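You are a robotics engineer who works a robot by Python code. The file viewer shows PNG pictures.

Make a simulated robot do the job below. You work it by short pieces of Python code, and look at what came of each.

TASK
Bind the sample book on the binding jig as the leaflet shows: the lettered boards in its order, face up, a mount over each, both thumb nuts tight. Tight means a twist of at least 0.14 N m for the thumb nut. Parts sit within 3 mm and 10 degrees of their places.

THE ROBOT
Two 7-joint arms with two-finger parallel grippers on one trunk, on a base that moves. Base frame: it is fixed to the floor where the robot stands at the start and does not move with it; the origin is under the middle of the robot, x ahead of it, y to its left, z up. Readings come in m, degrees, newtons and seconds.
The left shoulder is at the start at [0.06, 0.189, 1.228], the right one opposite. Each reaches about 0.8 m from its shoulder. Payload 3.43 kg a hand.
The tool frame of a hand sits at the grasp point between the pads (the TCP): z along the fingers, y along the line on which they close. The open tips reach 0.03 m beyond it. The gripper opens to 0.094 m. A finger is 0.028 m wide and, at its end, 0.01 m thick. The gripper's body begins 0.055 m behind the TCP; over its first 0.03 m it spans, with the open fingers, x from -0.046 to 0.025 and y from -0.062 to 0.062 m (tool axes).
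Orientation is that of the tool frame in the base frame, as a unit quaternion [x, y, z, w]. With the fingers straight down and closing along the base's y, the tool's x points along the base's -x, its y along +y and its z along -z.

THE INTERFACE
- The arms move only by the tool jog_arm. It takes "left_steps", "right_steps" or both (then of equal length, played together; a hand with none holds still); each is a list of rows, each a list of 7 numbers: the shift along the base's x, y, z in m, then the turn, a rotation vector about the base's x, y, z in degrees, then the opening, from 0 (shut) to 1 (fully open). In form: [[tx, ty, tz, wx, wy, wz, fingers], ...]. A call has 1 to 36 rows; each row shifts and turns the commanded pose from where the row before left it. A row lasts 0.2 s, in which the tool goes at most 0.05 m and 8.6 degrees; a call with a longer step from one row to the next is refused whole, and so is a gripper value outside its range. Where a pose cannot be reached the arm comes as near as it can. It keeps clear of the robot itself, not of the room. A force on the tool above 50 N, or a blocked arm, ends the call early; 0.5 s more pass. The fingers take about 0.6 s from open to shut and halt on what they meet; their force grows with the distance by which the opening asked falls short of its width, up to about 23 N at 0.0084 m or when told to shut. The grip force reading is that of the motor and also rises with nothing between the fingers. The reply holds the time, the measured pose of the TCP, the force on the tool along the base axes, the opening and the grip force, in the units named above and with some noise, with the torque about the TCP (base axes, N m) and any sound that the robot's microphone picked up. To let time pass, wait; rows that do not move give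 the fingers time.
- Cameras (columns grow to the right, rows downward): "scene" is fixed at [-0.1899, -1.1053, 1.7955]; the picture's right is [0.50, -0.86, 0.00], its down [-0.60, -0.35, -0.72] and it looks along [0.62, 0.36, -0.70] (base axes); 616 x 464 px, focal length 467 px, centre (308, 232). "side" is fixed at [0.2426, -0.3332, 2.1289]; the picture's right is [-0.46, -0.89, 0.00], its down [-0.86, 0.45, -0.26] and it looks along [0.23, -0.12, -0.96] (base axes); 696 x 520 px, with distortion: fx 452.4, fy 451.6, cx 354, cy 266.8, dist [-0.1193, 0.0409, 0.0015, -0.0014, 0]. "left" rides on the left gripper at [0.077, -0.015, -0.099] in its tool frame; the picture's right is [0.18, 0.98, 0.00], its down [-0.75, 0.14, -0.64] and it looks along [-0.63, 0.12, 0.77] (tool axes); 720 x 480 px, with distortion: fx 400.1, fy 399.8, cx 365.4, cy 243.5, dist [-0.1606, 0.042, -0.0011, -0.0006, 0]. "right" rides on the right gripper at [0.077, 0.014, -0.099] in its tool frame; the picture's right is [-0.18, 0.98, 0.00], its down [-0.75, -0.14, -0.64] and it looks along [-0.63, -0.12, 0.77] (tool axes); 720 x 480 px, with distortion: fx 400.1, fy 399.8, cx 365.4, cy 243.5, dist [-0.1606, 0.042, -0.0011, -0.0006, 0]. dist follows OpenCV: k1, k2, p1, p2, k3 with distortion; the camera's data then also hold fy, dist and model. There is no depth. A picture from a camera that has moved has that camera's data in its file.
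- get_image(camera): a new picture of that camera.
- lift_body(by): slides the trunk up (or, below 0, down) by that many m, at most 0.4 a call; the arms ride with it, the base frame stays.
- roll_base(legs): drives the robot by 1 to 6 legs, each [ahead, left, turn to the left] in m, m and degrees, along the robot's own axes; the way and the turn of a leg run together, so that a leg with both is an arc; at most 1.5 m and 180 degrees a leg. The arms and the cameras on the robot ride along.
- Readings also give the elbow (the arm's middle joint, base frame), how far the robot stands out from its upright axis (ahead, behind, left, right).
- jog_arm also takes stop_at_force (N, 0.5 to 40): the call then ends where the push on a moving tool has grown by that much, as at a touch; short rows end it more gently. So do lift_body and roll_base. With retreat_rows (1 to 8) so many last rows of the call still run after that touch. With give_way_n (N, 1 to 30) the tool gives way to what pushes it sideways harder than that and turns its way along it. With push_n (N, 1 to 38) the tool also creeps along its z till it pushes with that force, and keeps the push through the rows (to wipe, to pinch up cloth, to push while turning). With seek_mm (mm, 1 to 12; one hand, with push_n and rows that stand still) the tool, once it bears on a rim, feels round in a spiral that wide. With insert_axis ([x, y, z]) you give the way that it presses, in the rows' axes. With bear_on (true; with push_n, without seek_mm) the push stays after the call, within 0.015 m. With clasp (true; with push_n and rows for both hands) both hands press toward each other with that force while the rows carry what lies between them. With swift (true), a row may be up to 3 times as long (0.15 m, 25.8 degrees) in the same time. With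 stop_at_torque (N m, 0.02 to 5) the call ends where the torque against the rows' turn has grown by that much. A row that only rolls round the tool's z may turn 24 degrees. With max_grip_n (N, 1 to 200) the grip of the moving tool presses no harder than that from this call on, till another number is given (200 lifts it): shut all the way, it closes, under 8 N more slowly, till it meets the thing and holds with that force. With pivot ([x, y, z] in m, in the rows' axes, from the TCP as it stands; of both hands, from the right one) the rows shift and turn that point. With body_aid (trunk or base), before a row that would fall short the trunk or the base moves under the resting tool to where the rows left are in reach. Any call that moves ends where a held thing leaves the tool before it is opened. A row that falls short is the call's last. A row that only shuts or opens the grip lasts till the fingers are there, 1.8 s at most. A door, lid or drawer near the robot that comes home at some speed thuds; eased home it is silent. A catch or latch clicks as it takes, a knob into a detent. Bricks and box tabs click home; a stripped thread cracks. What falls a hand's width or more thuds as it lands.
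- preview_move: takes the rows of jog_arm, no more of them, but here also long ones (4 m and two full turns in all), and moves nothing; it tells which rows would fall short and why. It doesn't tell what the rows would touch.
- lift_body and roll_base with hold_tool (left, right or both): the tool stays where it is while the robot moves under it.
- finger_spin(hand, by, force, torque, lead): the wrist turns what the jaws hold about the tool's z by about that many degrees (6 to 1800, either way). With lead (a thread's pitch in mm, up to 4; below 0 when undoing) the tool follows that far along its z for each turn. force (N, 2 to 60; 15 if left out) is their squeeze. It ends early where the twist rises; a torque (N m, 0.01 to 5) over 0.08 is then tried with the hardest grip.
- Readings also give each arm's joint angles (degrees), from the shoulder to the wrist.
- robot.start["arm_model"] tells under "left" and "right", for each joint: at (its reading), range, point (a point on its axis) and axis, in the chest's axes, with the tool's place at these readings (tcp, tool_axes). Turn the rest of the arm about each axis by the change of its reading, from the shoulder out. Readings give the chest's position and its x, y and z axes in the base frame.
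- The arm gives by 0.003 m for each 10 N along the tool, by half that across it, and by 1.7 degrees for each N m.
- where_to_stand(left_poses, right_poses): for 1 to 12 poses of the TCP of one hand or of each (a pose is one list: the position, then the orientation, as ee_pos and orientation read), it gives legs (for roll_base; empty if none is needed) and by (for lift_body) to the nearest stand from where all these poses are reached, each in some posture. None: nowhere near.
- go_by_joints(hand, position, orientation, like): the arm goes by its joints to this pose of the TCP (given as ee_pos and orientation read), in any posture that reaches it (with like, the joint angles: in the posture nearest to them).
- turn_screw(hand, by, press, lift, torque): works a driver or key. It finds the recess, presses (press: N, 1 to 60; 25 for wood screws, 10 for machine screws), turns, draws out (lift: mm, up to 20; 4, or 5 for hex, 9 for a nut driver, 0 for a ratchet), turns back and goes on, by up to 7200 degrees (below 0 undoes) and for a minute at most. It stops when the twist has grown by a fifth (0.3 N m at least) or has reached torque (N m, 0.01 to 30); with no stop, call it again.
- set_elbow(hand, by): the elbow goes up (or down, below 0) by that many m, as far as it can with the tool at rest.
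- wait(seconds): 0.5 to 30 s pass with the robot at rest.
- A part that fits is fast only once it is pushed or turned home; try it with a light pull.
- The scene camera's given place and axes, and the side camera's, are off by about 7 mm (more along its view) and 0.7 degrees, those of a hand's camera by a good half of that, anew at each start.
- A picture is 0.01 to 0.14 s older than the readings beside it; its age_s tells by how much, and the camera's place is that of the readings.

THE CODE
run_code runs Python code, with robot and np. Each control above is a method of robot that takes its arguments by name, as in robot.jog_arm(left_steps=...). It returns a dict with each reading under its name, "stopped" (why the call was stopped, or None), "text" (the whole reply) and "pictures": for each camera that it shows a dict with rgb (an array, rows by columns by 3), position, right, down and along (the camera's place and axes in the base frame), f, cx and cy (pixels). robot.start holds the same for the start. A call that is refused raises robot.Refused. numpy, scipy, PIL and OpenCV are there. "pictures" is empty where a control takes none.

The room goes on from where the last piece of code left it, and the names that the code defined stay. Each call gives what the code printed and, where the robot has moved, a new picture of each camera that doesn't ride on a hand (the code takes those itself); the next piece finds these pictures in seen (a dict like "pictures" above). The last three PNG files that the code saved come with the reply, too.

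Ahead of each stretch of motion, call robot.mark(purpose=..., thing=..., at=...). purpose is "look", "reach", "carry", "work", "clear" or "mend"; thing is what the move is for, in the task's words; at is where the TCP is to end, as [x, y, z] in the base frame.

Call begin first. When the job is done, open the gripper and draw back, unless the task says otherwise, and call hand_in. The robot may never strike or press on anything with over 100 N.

Request:
begin()

```text
The code runs in /workdir/runs/start0.
t: 0.0
left_ee_pos: [0.4778, 0.1738, 1.0882]
left_orientation: [0.0, 1.0, 0.0, 0.0]
left_ft_force: [0.5, -0.7, -0.7]
left_ft_torque: [0.0, 0.0, -0.02]
left_opening: 0.094
left_gripper_force: 0.0
left_joint angles: [-2.0, 25.9, 16.7, 93.0, 0.0, 44.4, 2.0]
left_elbow: [0.2646, 0.1821, 1.4638]
right_ee_pos: [0.3214, -0.433, 1.0983]
right_orientation: [0.0, 1.0, 0.0, -0.001]
right_ft_force: [0.4, -0.8, 0.6]
right_ft_torque: [0.0, -0.02, 0.0]
right_opening: 0.0943
right_gripper_force: 0.1
right_joint angles: [43.0, 18.9, 11.7, 111.1, 0.0, 38.1, -43.0]
right_elbow: [0.1758, -0.2993, 1.4948]
trunk travel left (down, up): [-0.8, 0.19]
robot x, y, heading: [0.0001, 0.001, -0.3]
stands out: [0.524, 0.23, 0.256, 0.495]
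chest position: [0.0011, -0.001, 1.2265]
chest axes: [[1.0, 0.0, -0.0015], [0.0, 1.0, 0.0007], [0.0015, -0.0007, 1.0]]
at 0 s; pictures: scene, side
```

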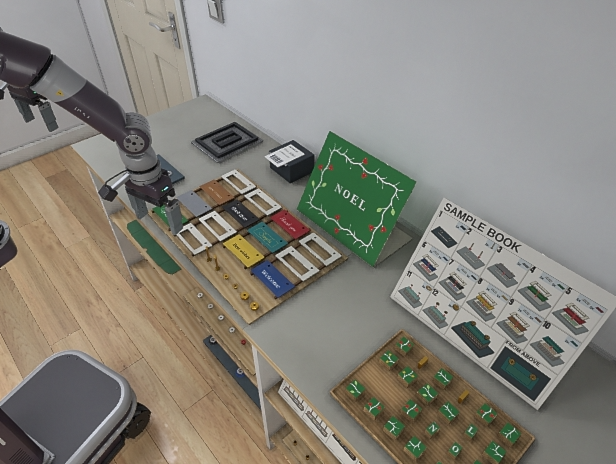

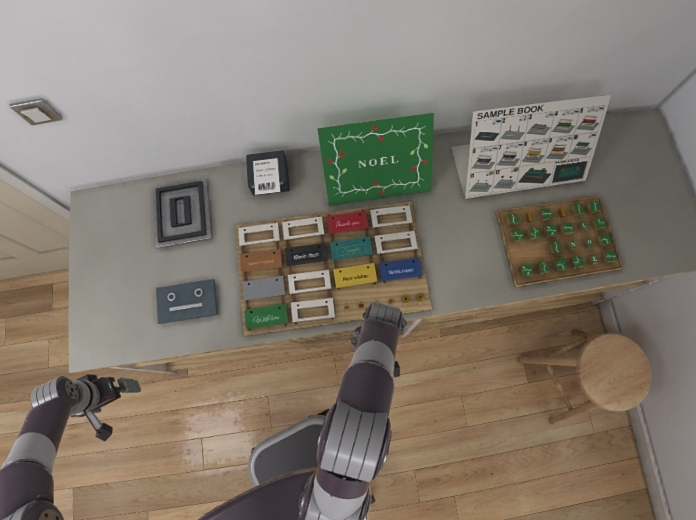

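```python
from PIL import Image
import cv2, json
print(robot.start.keys())
for k,v in robot.start.items():
    if k not in('pictures',): print(k, v)
P=robot.start['pictures']
for c in P:
    print(c,{k:v for k,v in P[c].items() if k!='rgb'})
def up(rgb,box,s,name):
    im=Image.fromarray(np.asarray(rgb).astype(np.uint8)).crop(box)
    im=im.resize((int(im.width*s),int(im.height*s)),Image.LANCZOS); im.save(name); return im
up(P['scene']['rgb'],(385,190,616,420),5,'a.png')
up(P['side']['rgb'],(440,85,630,210),6,'b.png')
up(P['side']['rgb'],(140,190,440,345),4.5,'c.png')
```

```text
dict_keys(['stopped', 'text', 't', 'left_ee_pos', 'left_orientation', 'left_ft_force', 'left_ft_torque', 'left_opening', 'left_gripper_force', 'left_joint angles', 'left_elbow', 'right_ee_pos', 'right_orientation', 'right_ft_force', 'right_ft_torque', 'right_opening', 'right_gripper_force', 'right_joint angles', 'right_elbow', 'trunk travel left (down, up)', 'robot x, y, heading', 'stands out', 'chest position', 'chest axes', 'pictures', 'arm_model'])
stopped None
text t: 0.0
left_ee_pos: [0.4778, 0.1738, 1.0882]
left_orientation: [0.0, 1.0, 0.0, 0.0]
left_ft_force: [0.5, -0.7, -0.7]
left_ft_torque: [0.0, 0.0, -0.02]
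left_opening: 0.094
left_gripper_force: 0.0
left_joint angles: [-2.0, 25.9, 16.7, 93.0, 0.0, 44.4, 2.0]
left_elbow: [0.2646, 0.1821, 1.4638]
right_ee_pos: [0.3214, -0.433, 1.0983]
right_orientation: [0.0, 1.0, 0.0, -0.001]
right_ft_force: [0.4, -0.8, 0.6]
right_ft_torque: [0.0, -0.02, 0.0]
right_opening: 0.0943
right_gripper_force: 0.1
right_joint angles: [43.0, 18.9, 11.7, 111.1, 0.0, 38.1, -43.0]
right_elbow: [0.1758, -0.2993, 1.4948]
trunk travel left (down, up): [-0.8, 0.19]
robot x, y, heading: [0.0001, 0.001, -0.3]
stands out: [0.524, 0.23, 0.256, 0.495]
chest position: [0.0011, -0.001, 1.2265]
chest axes: [[1.0, 0.0, -0.0015], [0.0, 1.0, 0.0007], [0.0015, -0.0007, 1.0]]
t 0.0
left_ee_pos [0.4778, 0.1738, 1.0882]
left_orientation [0.0, 1.0, 0.0, 0.0]
left_ft_force [0.5, -0.7, -0.7]
left_ft_torque [0.0, 0.0, -0.02]
left_opening 0.094
left_gripper_force 0.0
left_joint angles [-2.0, 25.9, 16.7, 93.0, 0.0, 44.4, 2.0]
left_elbow [0.2646, 0.1821, 1.4638]
right_ee_pos [0.3214, -0.433, 1.0983]
right_orientation [0.0, 1.0, 0.0, -0.001]
right_ft_force [0.4, -0.8, 0.6]
right_ft_torque [0.0, -0.02, 0.0]
right_opening 0.0943
right_gripper_force 0.1
right_joint angles [43.0, 18.9, 11.7, 111.1, 0.0, 38.1, -43.0]
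right_elbow [0.1758, -0.2993, 1.4948]
trunk travel left (down, up) [-0.8, 0.19]
robot x, y, heading [0.0001, 0.001, -0.3]
stands out [0.524, 0.23, 0.256, 0.495]
chest position [0.0011, -0.001, 1.2265]
chest axes [[1.0, 0.0, -0.0015], [0.0, 1.0, 0.0007], [0.0015, -0.0007, 1.0]]
arm_model {'left': {'at': [-1.99, 25.89, 16.73, 92.96, -0.01, 44.4, 1.99], 'range': [[-129.0, 129.0], [-18.0, 155.0], [-26.0, 95.0], [2.0, 147.0], [-164.0, 164.0], [-115.0, 55.0], [-172.0, 172.0]], 'point': [[0.0583, 0.1897, -0.0996], [0.0582, 0.1897, 0.0004], [0.1273, 0.1874, 0.1433], [0.2601, 0.1829, 0.2368], [0.3454, 0.1799, 0.1994], [0.4743, 0.1753, 0.0682], [0.4744, 0.1753, -0.0018]], 'axis': [[-0.0015, 0.0007, 1.0], [0.0347, 0.9994, -0.0007], [0.0347, 0.9994, -0.0007], [0.0347, 0.9994, -0.0007], [-0.7006, 0.0248, 0.7132], [0.0348, 0.9994, -0.0006], [-0.0019, 0.0007, 1.0]], 'slides': [False, False, False, False, False, False, False], 'tcp': [0.4746, 0.1752, -0.1368], 'tool_axes': [[-1.0, 0.0, -0.0019], [0.0, 1.0, -0.0007], [0.0019, -0.0007, -1.0]]}, 'right': {'at': [43.03, 18.92, 11.75, 111.14, -0.03, 38.13, -42.99], 'range': [[-129.0, 129.0], [-18.0, 155.0], [-26.0, 95.0], [2.0, 147.0], [-164.0, 164.0], [-115.0, 55.0], [-172.0, 172.0]], 'point': [[0.0583, -0.188, -0.0994], [0.0582, -0.1879, 0.0006], [0.0956, -0.223, 0.1509], [0.1764, -0.2985, 0.2699], [0.2355, -0.3536, 0.2235], [0.3189, -0.4314, 0.0791], [0.319, -0.4315, 0.0091]], 'axis': [[0.0015, -0.0007, -1.0], [0.6824, 0.731, 0.0005], [0.6824, 0.731, 0.0005], [0.6824, 0.731, 0.0005], [0.4531, -0.4225, -0.785], [0.6821, 0.7313, 0.0001], [0.002, -0.0017, -1.0]], 'slides': [False, False, False, False, False, False, False], 'tcp': [0.3193, -0.4317, -0.1259], 'tool_axes': [[-1.0, 0.0002, -0.002], [0.0002, 1.0, -0.0017], [0.002, -0.0017, -1.0]]}}
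scene {'position': array([-0.1899, -1.1053,  1.7955]), 'right': array([ 0.5021, -0.8648,  0.    ]), 'down': array([-0.6025, -0.3498, -0.7174]), 'along': array([ 0.6204,  0.3602, -0.6967]), 'f': 467.0, 'cx': 308.0, 'cy': 232.0, 'age_s': 0.036}
right {'position': array([ 0.2452, -0.4192,  1.1986]), 'right': array([ 1.850e-01,  9.828e-01, -5.000e-04]), 'down': array([ 0.7537, -0.1415,  0.6418]), 'along': array([ 0.6307, -0.1191, -0.7669]), 'f': 400.1, 'cx': 365.4, 'cy': 243.5, 'fy': 399.8, 'dist': array([-0.1606,  0.042 , -0.0011, -0.0006,  0.    ]), 'model': 'radial', 'age_s': 0.021}
left {'position': array([0.3993, 0.1582, 1.188 ]), 'right': array([-1.849e-01,  9.828e-01,  8.000e-04]), 'down': array([0.754 , 0.1413, 0.6415]), 'along': array([ 0.6303,  0.1192, -0.7671]), 'f': 400.1, 'cx': 365.4, 'cy': 243.5, 'fy': 399.8, 'dist': array([-0.1606,  0.042 , -0.0011, -0.0006,  0.    ]), 'model': 'radial', 'age_s': 0.026}
side {'position': array([ 0.2426, -0.3332,  2.1289]), 'right': array([-0.4619, -0.8869,  0.    ]), 'down': array([-0.8554,  0.4455, -0.2642]), 'along': array([ 0.2343, -0.122 , -0.9645]), 'f': 452.4, 'cx': 354.0, 'cy': 266.8, 'fy': 451.6, 'dist': array([-0.1193,  0.0409,  0.0015, -0.0014,  0.    ]), 'model': 'radial', 'age_s': 0.023}
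at 0 s; pictures: a.png, b.png, c.png
```

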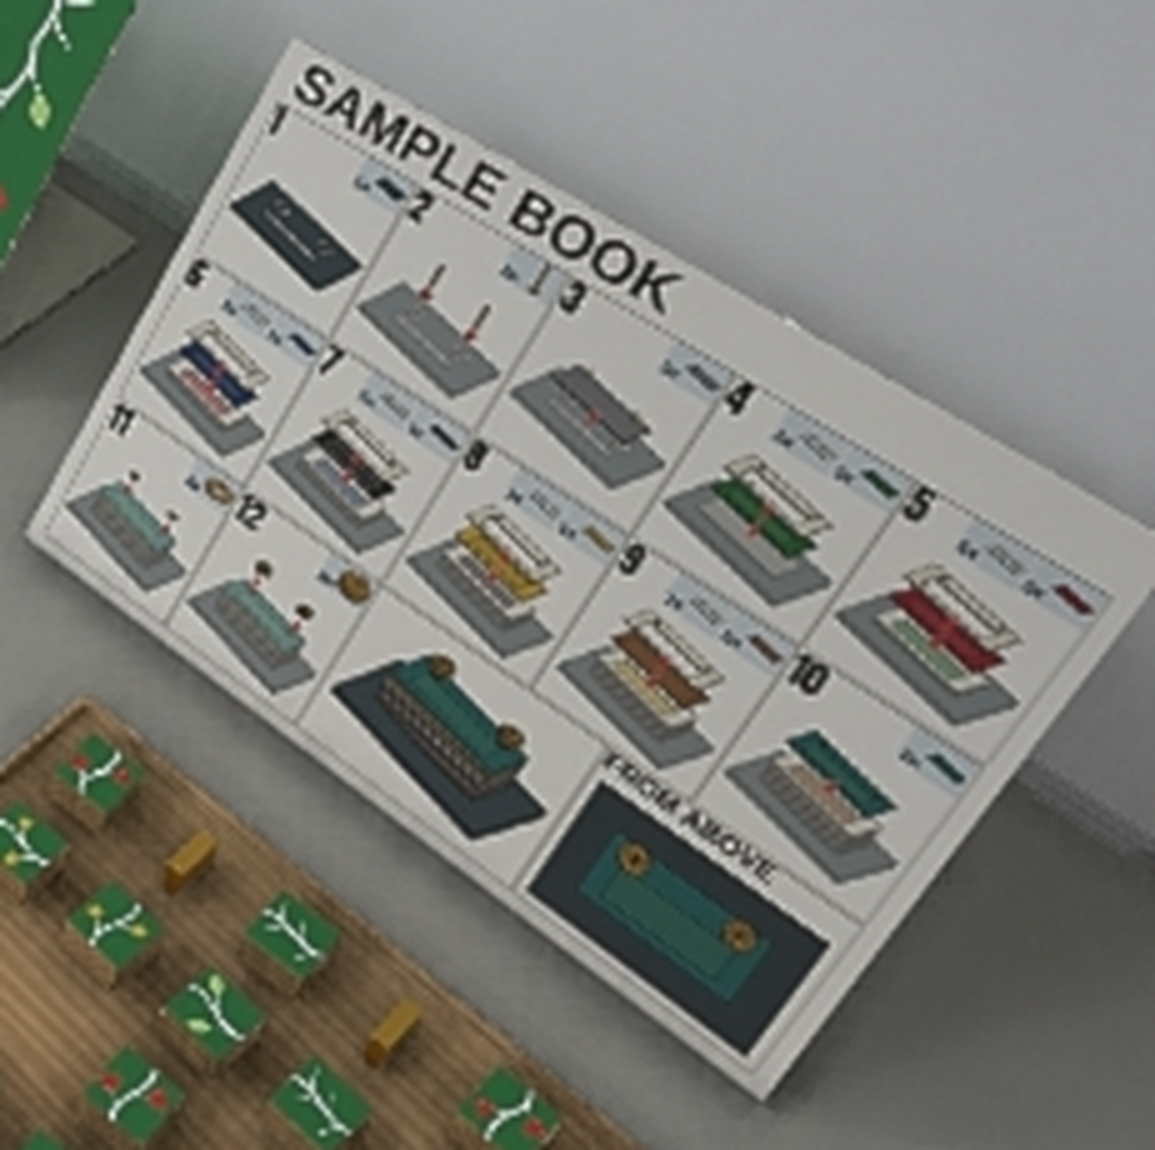

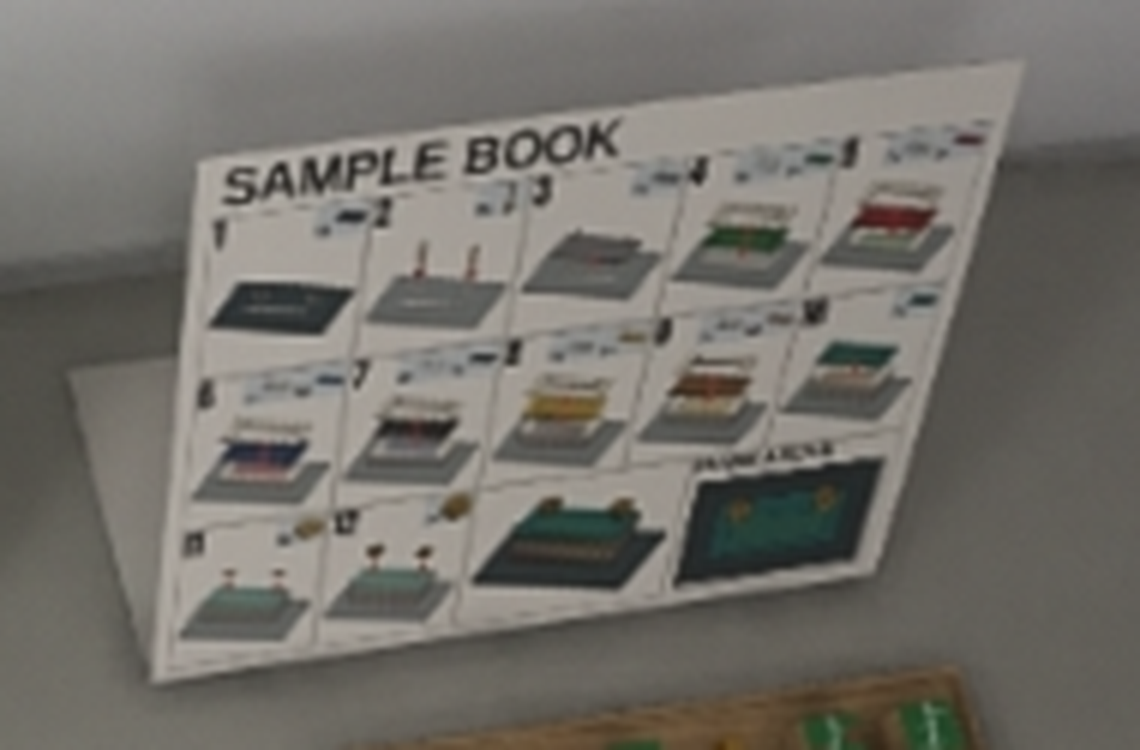

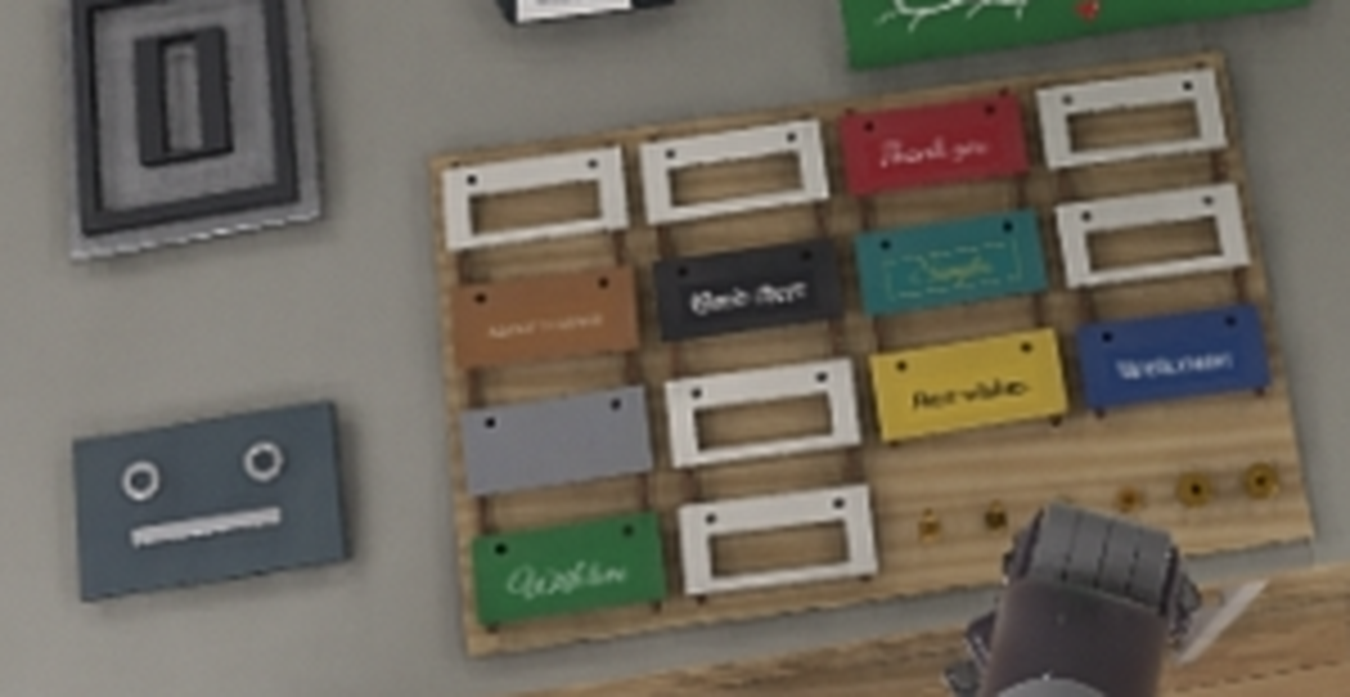

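```python
def pic(c):
    r=robot.get_image(camera=c)
    return r['pictures'][c]
R0=pic('right');L0=pic('left')
up(R0['rgb'],(0,0,720,480),2,'a.png')
up(L0['rgb'],(0,0,720,480),2,'b.png')
up(P['scene']['rgb'],(130,130,370,350),5,'c.png')
```

```text
at 0 s; pictures: a.png, b.png, c.png
```

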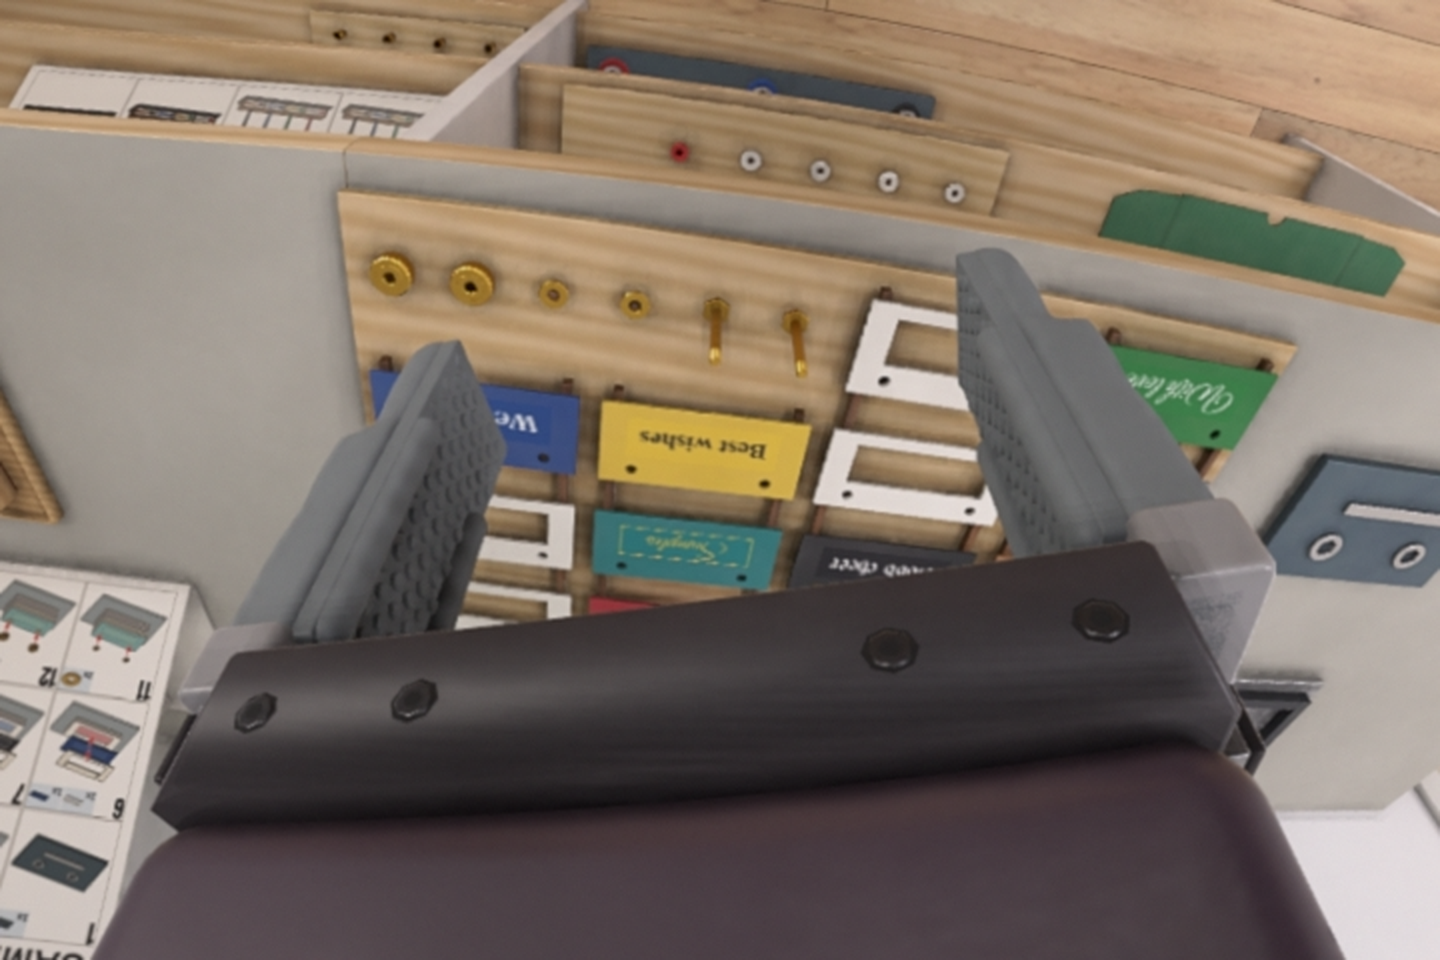

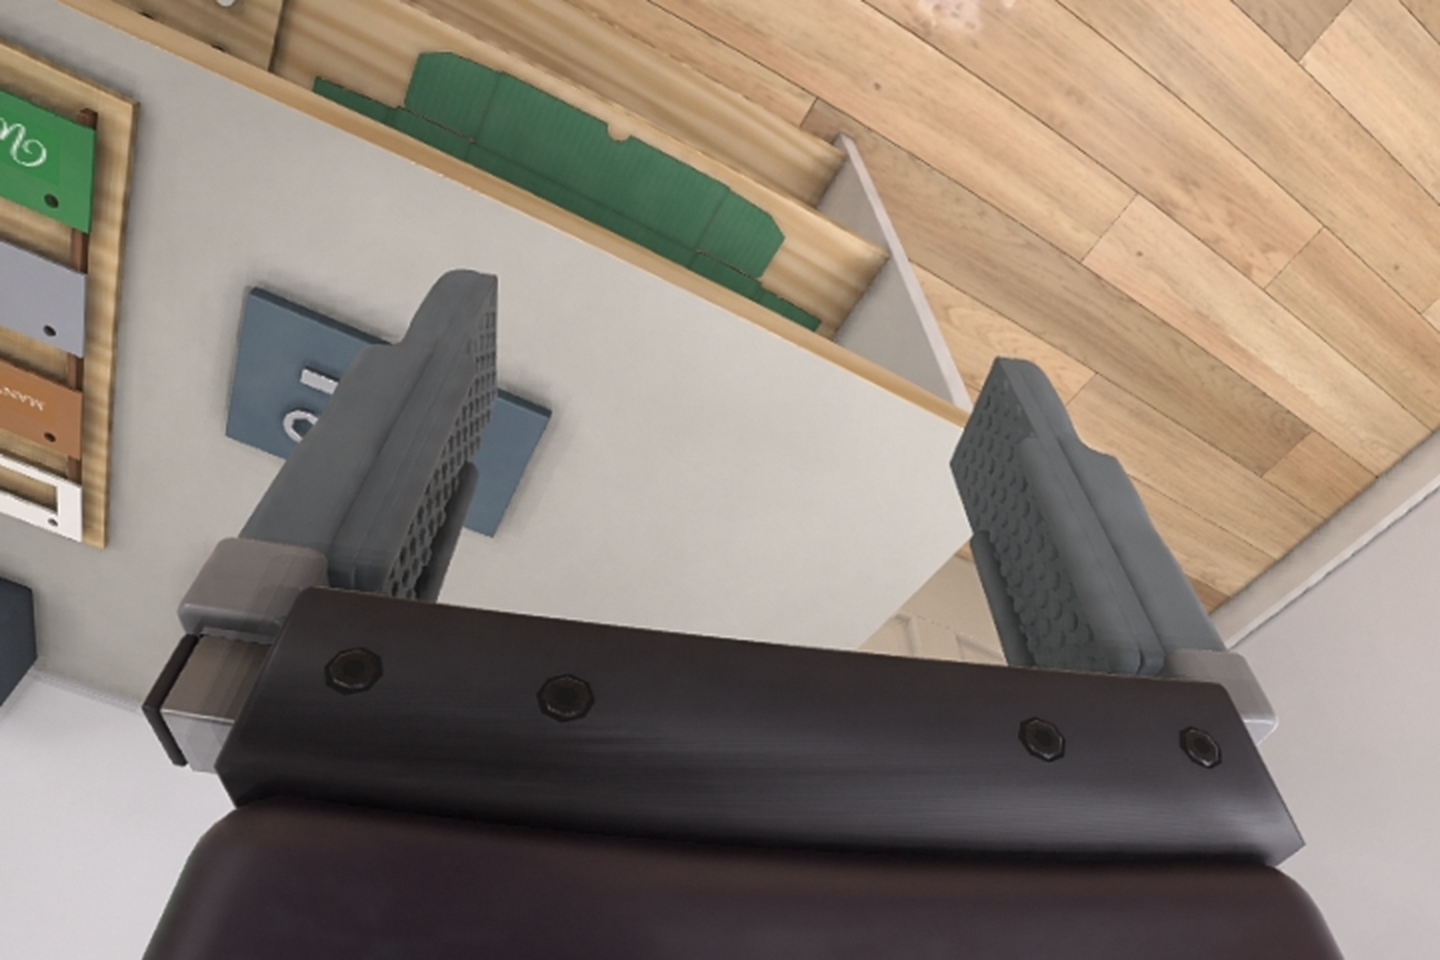

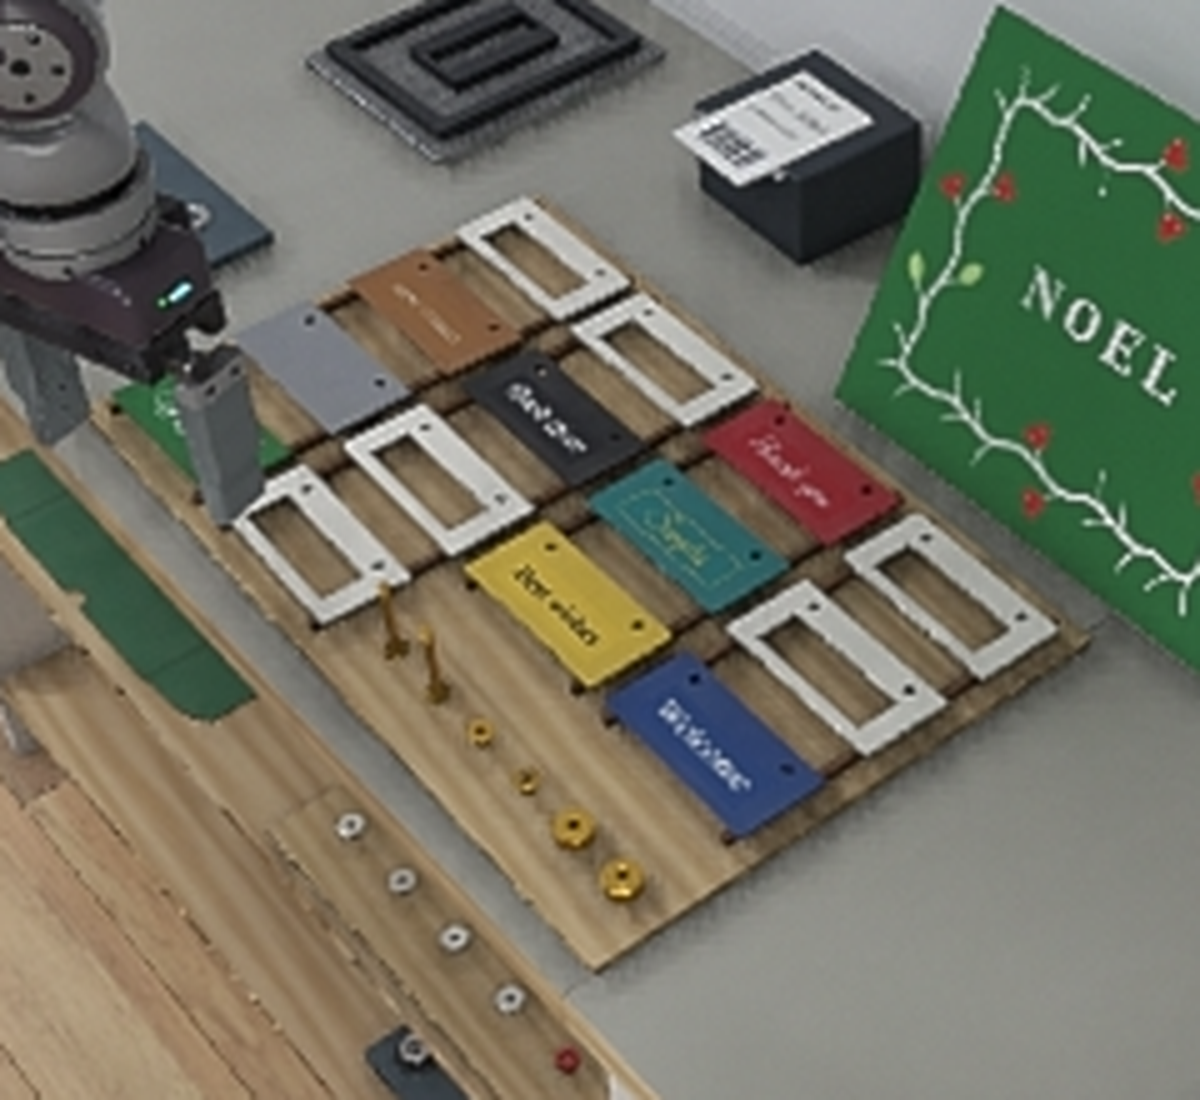

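```python
from scipy.spatial.transform import Rotation as Rot
from scipy.optimize import least_squares
np.set_printoptions(precision=4,suppress=True,linewidth=160)
def Kd(c):
    K=np.array([[c['f'],0,c['cx']],[0,c.get('fy',c['f']),c['cy']],[0,0,1.]])
    d=np.array(c.get('dist',np.zeros(5)),float); return K,d
def Rc(c):
    M=np.array([c['right'],c['down'],c['along']],float).T
    u,s,vt=np.linalg.svd(M); return u@vt
def ray(c,uv):
    K,d=Kd(c)
    p=cv2.undistortPointsIter(np.array(uv,float).reshape(-1,1,2),K,d,None,None,(3,50,1e-10)).reshape(-1,2)
    v=np.c_[p,np.ones(len(p))]@Rc(c).T
    return v/np.linalg.norm(v,axis=1,keepdims=True)
def proj(c,X):
    K,d=Kd(c); X=np.array(X,float).reshape(-1,3)
    Y=(X-np.array(c['position']))@Rc(c)
    return cv2.projectPoints(Y,np.zeros(3),np.zeros(3),K,d)[0].reshape(-1,2)
def onz(c,uv,z):
    v=ray(c,uv); o=np.array(c['position']); t=(z-o[2])/v[:,2]
    return o+v*t[:,None]
def tri(obs):
    A=np.zeros((3,3));b=np.zeros(3)
    for c,uv in obs:
        v=ray(c,uv)[0];M=np.eye(3)-np.outer(v,v);A+=M;b+=M@np.array(c['position'])
    X=np.linalg.solve(A,b)
    return X,[np.round(proj(c,X)[0]-np.array(uv),1) for c,uv in obs]
S0=P['scene'];D0=P['side']
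def sc(x,y): return (130+x/5-.5,130+y/5-.5)
def sd(x,y): return (140+x/4.5-.5,190+y/4.5-.5)
def h2(x,y): return (x/2-.5,y/2-.5)
pts={'tray FR':[(S0,sc(597,968)),(D0,sd(1312,537)),(R0,h2(339,191))],
'tray FL':[(D0,sd(470,655)),(R0,h2(1296,344)),(L0,h2(139,101))],
'tray BR':[(S0,sc(1089,640)),(D0,sd(1222,52))],
'tray BL':[(S0,sc(540,197)),(D0,sd(432,156)),(L0,h2(104,546))],
'yellow hL':[(S0,sc(550,547)),(D0,sd(901,366)),(R0,h2(765,484))],
'yellow hR':[(S0,sc(637,625)),(D0,sd(1026,347)),(R0,h2(631,469))],
'green hL':[(D0,sd(501,549)),(R0,h2(1215,434)),(L0,h2(52,201))],
'nut2':[(S0,sc(622,876)),(D0,sd(1262,480)),(R0,h2(390,276))],
'nut1':[(S0,sc(574,825)),(D0,sd(1196,488)),(R0,h2(471,286))],
'jig sR':[(S0,sc(196,213)),(D0,sd(263,461)),(R0,h2(1326,548)),(L0,h2(303,425))],
'jig sL':[(D0,sd(141,481)),(R0,h2(1409,556))],
}
for k,o in pts.items(): print(k,*tri(o))
```

```text
tray FR [ 0.335  -0.6373  0.812 ] [array([ 3.2, -1.8]), array([-0.1,  3.1]), array([0.2, 0. ])]
tray FL [ 0.5305 -0.1165  0.7936] [array([0.3, 0.2]), array([-0. ,  1.1]), array([ 0.7, -0.3])]
tray BR [ 0.6611 -0.7517  0.8142] [array([ 3.1, -1.9]), array([-0.6,  3.3])]
tray BL [ 0.8494 -0.2263  0.8096] [array([ 3., -1.]), array([-1.6,  3.4]), array([-1.6, -0.5])]
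yellow hL [ 0.5559 -0.4518  0.8267] [array([ 3.6, -1.1]), array([1. , 3.8]), array([4.5, 2.1])]
yellow hR [ 0.5297 -0.5304  0.8264] [array([ 3.3, -1.2]), array([0.7, 3.8]), array([3.2, 2.2])]
green hL [ 0.5818 -0.1672  0.8092] [array([ 0.6, -0. ]), array([0.7, 1.9]), array([ 1.5, -1.5])]
nut2 [ 0.3806 -0.623   0.8265] [array([ 3.4, -1.8]), array([-0.1,  3.6]), array([0.5, 1. ])]
nut1 [ 0.3954 -0.5825  0.8266] [array([ 3.5, -1.8]), array([0.1, 3.7]), array([1.1, 1.1])]
jig sR [ 0.7034 -0.0447  0.815 ] [array([4.2, 0.6]), array([-0.2,  2. ]), array([7.4, 0.7]), array([-0.8, -1.1])]
jig sL [0.7404 0.0353 0.8016] [array([ 0.1, -0.3]), array([ 0.5, -0.4])]
at 0 s; pictures: none, as the robot has not moved
```

```python
def avg(c,n=8):
    ps=[pic(c) for i in range(n)]
    o=dict(ps[-1]); o['rgb']=np.mean([np.asarray(p['rgb'],float) for p in ps],0)
    for k in('position','right','down','along'): o[k]=np.mean([p[k] for p in ps],0)
    o['sd']=np.std([p['position'] for p in ps],0)
    return o
def up(rgb,box,s,name=None,gam=1.0):
    a=np.asarray(rgb,np.float32)[box[1]:box[3],box[0]:box[2]]
    a=cv2.resize(a,None,fx=s,fy=s,interpolation=cv2.INTER_CUBIC)
    a=(np.clip(a/255,0,1)**gam*255).astype(np.uint8)
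    if name: Image.fromarray(a).save(name)
    return a
R0=avg('right');L0=avg('left');S0=avg('scene');D0=avg('side')
print(R0['sd'],L0['sd'],R0['position'],L0['position'])
up(R0['rgb'],(165,105,455,215),5,'a.png')
# rectify leaflet
src=np.float32([[385+293/5,190+40/5],[385+1175/5,190+538/5],[385+765/5,190+1100/5],[385+25/5,190+535/5]])-.5
Hh=cv2.getPerspectiveTransform(src,np.float32([[0,0],[1500,0],[1500,1000],[0,1000]]))
Image.fromarray(np.clip(cv2.warpPerspective(S0['rgb'].astype(np.float32),Hh,(1500,1000),flags=cv2.INTER_LANCZOS4)*1.3,0,255).astype(np.uint8)).save('b.png')
up(R0['rgb'],(0,275,110,480),5,'c.png')
print(robot.wait.__doc__)
```

```text
[0. 0. 0.] [0. 0. 0.] [ 0.2452 -0.4192  1.1986] [0.3993 0.1582 1.188 ]
None
at 0 s; pictures: a.png, b.png, c.png
```

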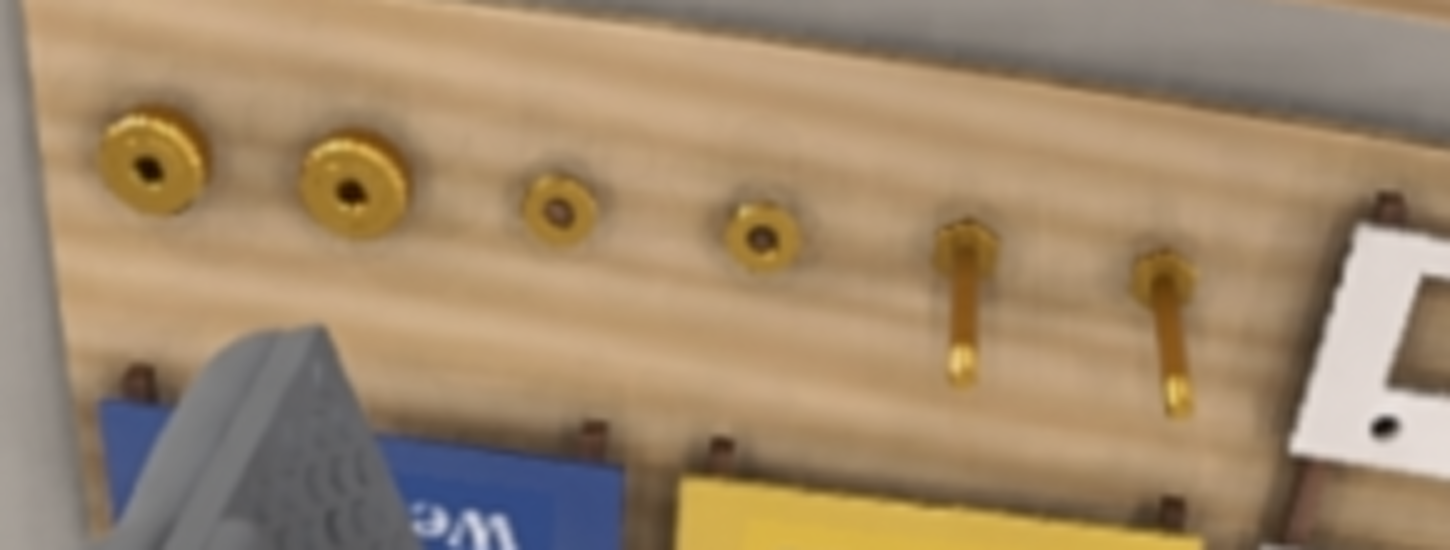

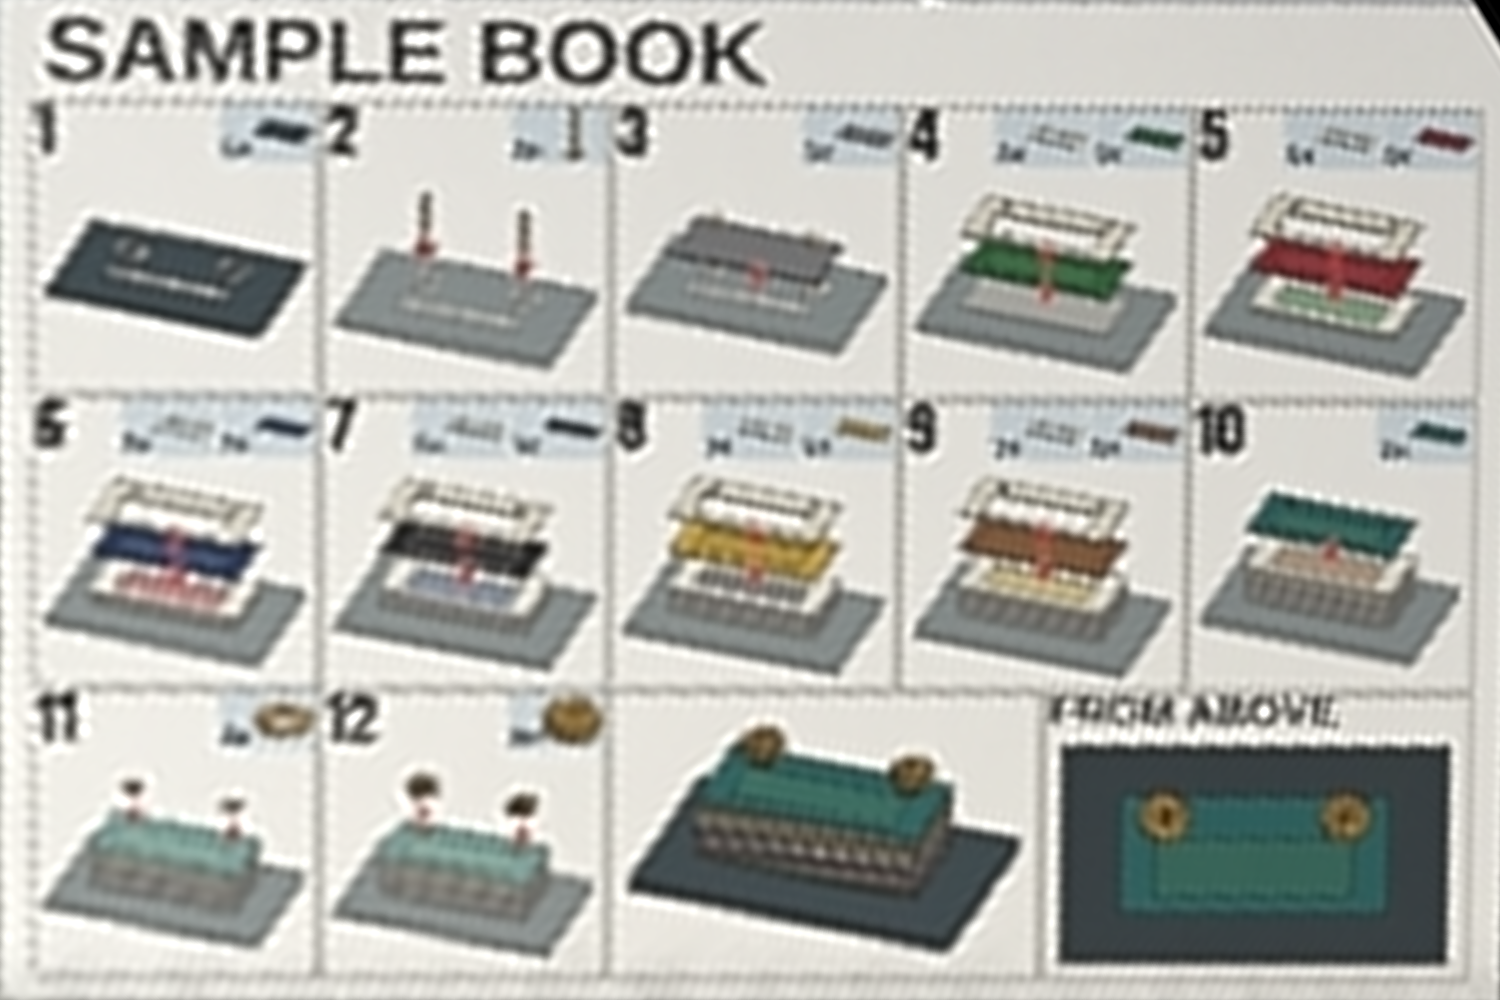

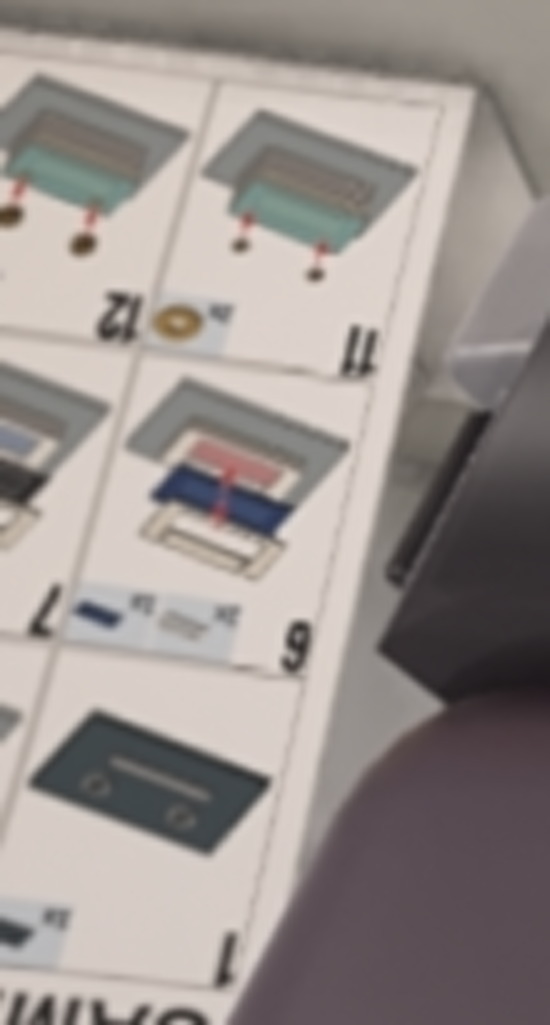

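```python
def blob(c,uv,r=3,it=3,sign=1):
    g=np.asarray(c['rgb'],np.float32).sum(2)*sign
    uv=np.array(uv,float)
    for i in range(it):
        x0,y0=int(round(uv[0])),int(round(uv[1]))
        R=int(np.ceil(r))+2
        if x0-R<0 or y0-R<0 or x0+R>=g.shape[1] or y0+R>=g.shape[0]: return None
        w=g[y0-R:y0+R+1,x0-R:x0+R+1]; yy,xx=np.mgrid[y0-R:y0+R+1,x0-R:x0+R+1]
        d=np.hypot(xx-uv[0],yy-uv[1])
        bg=np.median(w[(d>r-0.5)&(d<r+1)]); m=w[d<=r].min()
        ww=np.clip(bg-w-0.25*(bg-m),0,None)*(d<=r)
        if ww.sum()<=0: return None
        uv=np.array([(ww*xx).sum(),(ww*yy).sum()])/ww.sum()
    return uv
sideH={'m00':[(471,180),(593,163)],'m01':[(671,154),(792,137)],'red':[(869,126),(990,109)],'m03':[(1068,100),(1188,86)],
'brown':[(481,298),(604,283)],'black':[(683,271),(806,255)],'teal':[(886,245),(1008,227)],'m13':[(1087,216),(1209,200)],
'grey':[(490,422),(616,404)],'m21':[(696,393),(822,377)],'yellow':[(901,366),(1026,347)],'blue':[(1107,337),(1231,321)],
'green':[(501,549),(629,530)],'m31':[(711,519),(839,503)]}
sceneH={'m00':[(528,217),(599,273)],'m01':[(648,311),(726,377)],'red':[(781,420),(866,490)],'m03':[(926,538),(1021,617)],
'brown':[(424,266),(494,328)],'black':[(541,371),(618,437)],'teal':[(669,482),(755,555)],'m13':[(814,606),(908,690)],
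'grey':[(310,320),(380,383)],'m21':[(426,427),(502,498)],'yellow':[(550,547),(637,625)],'blue':[(694,679),(787,769)],
'm31':[(307,489),(380,566)]}
rightH={'yellow':[(765,484),(631,469)],'teal':[(741,578),(621,565)],'m21':[(970,510),(847,494)],'m31':[None,(884,381)],'green':[(1215,434),None],'blue':[(543,457),None],'m13':[(543,554),None]}
leftH={'green':[(52,201),None],'grey':[(49,330),None],'brown':[(49,437),None],'m00':[(53,521),None]}
OBS=[]
for cn,c,H_,f,r in(('side',D0,sideH,sd,2),('scene',S0,sceneH,sc,2),('right',R0,rightH,h2,4),('left',L0,leftH,h2,4.5)):
    for k,v in H_.items():
        for j in(0,1):
            if v[j] is None: continue
            u=blob(c,f(*v[j]),r)
            if u is None or np.linalg.norm(u-f(*v[j]))>1.2: print('odd',cn,k,j,u,f(*v[j])); u=np.array(f(*v[j]))
            OBS.append((cn,k+str(j),u))
for k in('tray FR','tray FL','tray BR','tray BL','nut2','nut1','jig sR','jig sL'):
    pass
extra={'trayFR':{'scene':sc(597,968),'side':sd(1312,537),'right':h2(339,191)},
'trayFL':{'side':sd(470,655),'right':h2(1296,344),'left':h2(139,101)},
'trayBR':{'scene':sc(1089,640),'side':sd(1222,52)},
'trayBL':{'scene':sc(540,197),'side':sd(432,156),'left':h2(104,546)},
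'nut2':{'scene':sc(622,876),'side':sd(1262,480),'right':h2(390,276)},
'nut1':{'scene':sc(574,825),'side':sd(1196,488),'right':h2(471,286)},
'w2':{'scene':sc(527,780),'side':sd(1129,498),'right':h2(553,294)},
'w1':{'scene':sc(481,732),'right':h2(635,305)},
'p2tip':{'scene':sc(427,634),'right':(165+962/5-.5,105+372/5-.5)},
'p1tip':{'scene':sc(385,589),'right':(165+1178/5-.5,105+403/5-.5)},
'p2base':{'scene':sc(437,691),'right':(165+966/5-.5,105+254/5-.5)},
'p1base':{'scene':sc(397,647),'right':(165+1163/5-.5,105+282/5-.5)},
'sR':{'side':sd(263,461),'right':h2(1326,548)},
'sL':{'side':sd(141,481),'right':h2(1409,556)},
'jigFR':{'side':sd(346,557),'right':h2(1323,456),'left':h2(251,291)},
'jigFL':{'side':sd(82,600),'left':h2(551,413)},
'jigBL':{'side':sd(74,441),'right':h2(1420,587),'left':h2(494,537)},
'jigBR':{'side':sd(331,402),'left':h2(225,436),'scene':sc(270,236)},
}
for k,v in extra.items():
    for cn,u in v.items(): OBS.append((cn,k,np.array(u)))
cams0={'side':D0,'scene':S0,'right':R0,'left':L0}
def adj(c,p):  # p: shift (cam axes) , rotation (cam axes)
    R=Rc(c); R2=R@Rot.from_rotvec(p[3:6]).as_matrix(); o=dict(c)
    o['position']=np.array(c['position'])+R@p[:3]; o['right'],o['down'],o['along']=R2.T; return o
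names=sorted({k for _,k,_ in OBS})
X0={}
for k in names:
    o=[(cams0[cn],u) for cn,kk,u in OBS if kk==k]
    X0[k]=tri(o)[0] if len(o)>1 else onz(o[0][0],o[0][1],0.82)[0]
cn_=list(cams0)
holes=[k for k in names if k[:-1] in sideH]
def res(x):
    cs={n:adj(cams0[n],x[6*i:6*i+6]) for i,n in enumerate(cn_)}
    X={k:x[25+3*i:28+3*i] for i,k in enumerate(names)}
    r=[]
    for cn,k,u in OBS: r+=list((proj(cs[cn],X[k])[0]-u)/(0.25 if k in holes else 0.6))
    for i,n in enumerate(cn_):
        s=1 if n in('side','scene') else .55
        r+=list(x[6*i:6*i+3]/(np.array([.004,.004,.008])*s))+list(x[6*i+3:6*i+6]/np.radians(.45*s))
    for k in holes: r.append((X[k][2]-x[24])/0.0003)
    return np.array(r)
x0=np.r_[np.zeros(24),0.82,np.concatenate([X0[k] for k in names])]
sol=least_squares(res,x0,loss='soft_l1',x_scale=0.001)
x=sol.x;print(sol.cost,x[24])
for i,n in enumerate(cn_): print(n,x[6*i:6*i+3]*1000,np.degrees(x[6*i+3:6*i+6]))
XB={k:x[25+3*i:28+3*i] for i,k in enumerate(names)}
CORR={n:x[6*i:6*i+6].copy() for i,n in enumerate(cn_)}
for k in names:
    if k not in holes: print(k,XB[k])
for k in sideH:
    a,b=XB[k+'0'],XB[k+'1'];d=a-b
    print(k,(a+b)/2,round(np.linalg.norm(d),4),round(np.degrees(np.arctan2(-d[0],d[1])),1))
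```

```text
16.9156847830227 0.811483521882846
side [0.6504 0.9765 1.0457] [-0.1286  0.0395  0.2539]
scene [ 5.0445 -0.0005 -1.0191] [-0.1392  0.6497  0.2389]
right [ 1.6444  0.9941 -1.4556] [-0.0234  0.1308 -0.0899]
left [-0.15   -1.3351  0.0796] [ 0.012  -0.0514  0.3949]
jigBL [0.7856 0.0678 0.8015]
jigBR [ 0.7266 -0.1036  0.8043]
jigFL [0.6812 0.102  0.7965]
jigFR [ 0.6245 -0.0697  0.7983]
nut1 [ 0.4015 -0.5882  0.8119]
nut2 [ 0.3861 -0.6294  0.8127]
p1base [ 0.4606 -0.4216  0.8043]
p1tip [ 0.4619 -0.4219  0.853 ]
p2base [ 0.445  -0.463   0.8061]
p2tip [ 0.4465 -0.4634  0.8534]
sL [0.7351 0.0333 0.808 ]
sR [ 0.7087 -0.0469  0.8086]
trayBL [ 0.8587 -0.2357  0.7969]
trayBR [ 0.6681 -0.7624  0.7999]
trayFL [ 0.5273 -0.1146  0.7956]
trayFR [ 0.3394 -0.6438  0.7989]
w1 [ 0.4309 -0.5049  0.8099]
w2 [ 0.4164 -0.5469  0.8091]
m00 [ 0.8089 -0.2935  0.8115] 0.0839 -19.4
m01 [ 0.7622 -0.424   0.8115] 0.0845 -19.9
red [ 0.7158 -0.5543  0.8115] 0.0843 -19.5
m03 [ 0.6687 -0.685   0.8115] 0.0847 -20.5
brown [ 0.728  -0.2645  0.8115] 0.0841 -20.2
black [ 0.6802 -0.3941  0.8115] 0.0852 -20.3
teal [ 0.6342 -0.525   0.8115] 0.0843 -18.9
m13 [ 0.5875 -0.6558  0.8114] 0.0846 -19.7
grey [ 0.6461 -0.2351  0.8115] 0.0847 -19.1
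m21 [ 0.5991 -0.3657  0.8115] 0.0844 -20.3
yellow [ 0.5527 -0.4958  0.8115] 0.0844 -18.6
blue [ 0.5058 -0.6266  0.8115] 0.0843 -20.5
green [ 0.5647 -0.2057  0.8115] 0.0844 -19.2
m31 [ 0.5178 -0.3369  0.8115] 0.0845 -21.0
at 0 s; pictures: none, as the robot has not moved
```

```python
HD=-19.7
def Rz(a): return Rot.from_euler('z',a,degrees=True).as_matrix()
RT=Rz(HD)
def T2W(p): return np.array(p,float)@RT.T
def W2T(p): return np.array(p,float)@RT
def ortho(c,u0,u1,v0,v1,z,res,name=None,grid=0.01,gam=1.0,marks=None):
    # picture: up = +u (depth), left = +v
    us=np.arange(u1,u0,-res);vs=np.arange(v1,v0,-res)
    V,U=np.meshgrid(vs,us)
    X=T2W(np.c_[U.ravel(),V.ravel(),np.full(U.size,z)])
    K,d=Kd(c);Y=(X-np.array(c['position']))@Rc(c);xx=Y[:,0]/Y[:,2];yy=Y[:,1]/Y[:,2];r2=xx*xx+yy*yy
    k=1+d[0]*r2+d[1]*r2*r2
    px=K[0,0]*(xx*k+2*d[2]*xx*yy+d[3]*(r2+2*xx*xx))+K[0,2];py=K[1,1]*(yy*k+d[2]*(r2+2*yy*yy)+2*d[3]*xx*yy)+K[1,2]
    a=cv2.remap(np.asarray(c['rgb'],np.float32),px.reshape(U.shape).astype(np.float32),py.reshape(U.shape).astype(np.float32),cv2.INTER_CUBIC)
    raw=a.copy()
    a=np.ascontiguousarray((np.clip(a/255,0,1)**gam*255).astype(np.uint8))
    if grid:
        for u in np.arange(np.ceil(u0/grid)*grid,u1,grid):
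            y=int(round((u1-u)/res));cv2.line(a,(0,y),(12,y),(255,0,0),1);cv2.putText(a,'%d'%round(u*1000),(14,y+4),0,0.4,(255,0,0),1)
            for v in np.arange(np.ceil(v0/grid)*grid,v1,grid): cv2.circle(a,(int(round((v1-v)/res)),y),1,(255,0,0),-1)
        for v in np.arange(np.ceil(v0/grid)*grid,v1,grid):
            x=int(round((v1-v)/res));cv2.line(a,(x,0),(x,12),(255,0,0),1);cv2.putText(a,'%d'%round(v*1000),(x-14,24),0,0.4,(255,0,0),1)
    for m in (marks or []):
        cv2.drawMarker(a,(int(round((v1-m[1])/res)),int(round((u1-m[0])/res))),(0,255,255),cv2.MARKER_CROSS,14,1)
    if name: Image.fromarray(a).save(name)
    return raw
Dc=adj(D0,CORR['side']);Sc=adj(S0,CORR['scene']);Rc0=adj(R0,CORR['right']);Lc0=adj(L0,CORR['left'])
for k in names:
    if k not in holes: print(k,W2T(XB[k]))
for k in sideH: print(k,W2T((XB[k+'0']+XB[k+'1'])/2))
ortho(Dc,0.48,0.92,-0.52,0.38,0.8115,0.0006,'a.png',0.05)
ortho(Rc0,0.52,0.80,-0.50,-0.05,0.8115,0.0003,'b.png',0.02)
up(D0['rgb'],(220,380,400,520),6,'c.png')
for uv in[(252,450),(325,417),(290,428)]:
    print([W2T(onz(Dc,uv,z)[0]) for z in(0.2,0.3)])
```

```text
jigBL [0.7168 0.3286 0.8015]
jigBR [0.719  0.1474 0.8043]
jigFL [0.6069 0.3257 0.7965]
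jigFR [0.6114 0.1449 0.7983]
nut1 [ 0.5763 -0.4184  0.8119]
nut2 [ 0.5757 -0.4624  0.8127]
p1base [ 0.5758 -0.2417  0.8043]
p1tip [ 0.577  -0.2415  0.853 ]
p2base [ 0.575  -0.2859  0.8061]
p2tip [ 0.5766 -0.2858  0.8534]
sL [0.6808 0.2791 0.808 ]
sR [0.683  0.1947 0.8086]
trayBL [0.8879 0.0676 0.7969]
trayBR [ 0.886  -0.4926  0.7999]
trayFL [0.5351 0.0699 0.7956]
trayFR [ 0.5366 -0.4917  0.7989]
w1 [ 0.5759 -0.3301  0.8099]
w2 [ 0.5763 -0.3745  0.8091]
m00 [ 0.8605 -0.0037  0.8115]
m01 [ 0.8605 -0.1423  0.8115]
red [ 0.8607 -0.2806  0.8115]
m03 [ 0.8605 -0.4195  0.8115]
brown [ 0.7745 -0.0036  0.8115]
black [ 0.7733 -0.1417  0.8115]
teal [ 0.774  -0.2805  0.8115]
m13 [ 0.7741 -0.4194  0.8114]
grey [ 0.6875 -0.0035  0.8115]
m21 [ 0.6873 -0.1424  0.8115]
yellow [ 0.6875 -0.2804  0.8115]
blue [ 0.6874 -0.4195  0.8115]
green [ 0.601  -0.0033  0.8115]
m31 [ 0.6011 -0.1426  0.8115]
[array([0.1523, 0.213 , 0.2   ]), array([0.162 , 0.1899, 0.3   ])]
[array([ 0.243 , -0.0981,  0.2   ]), array([ 0.248, -0.105,  0.3  ])]
[array([0.2187, 0.0493, 0.2   ]), array([0.225 , 0.0347, 0.3   ])]
at 0 s; pictures: a.png, b.png, c.png
```

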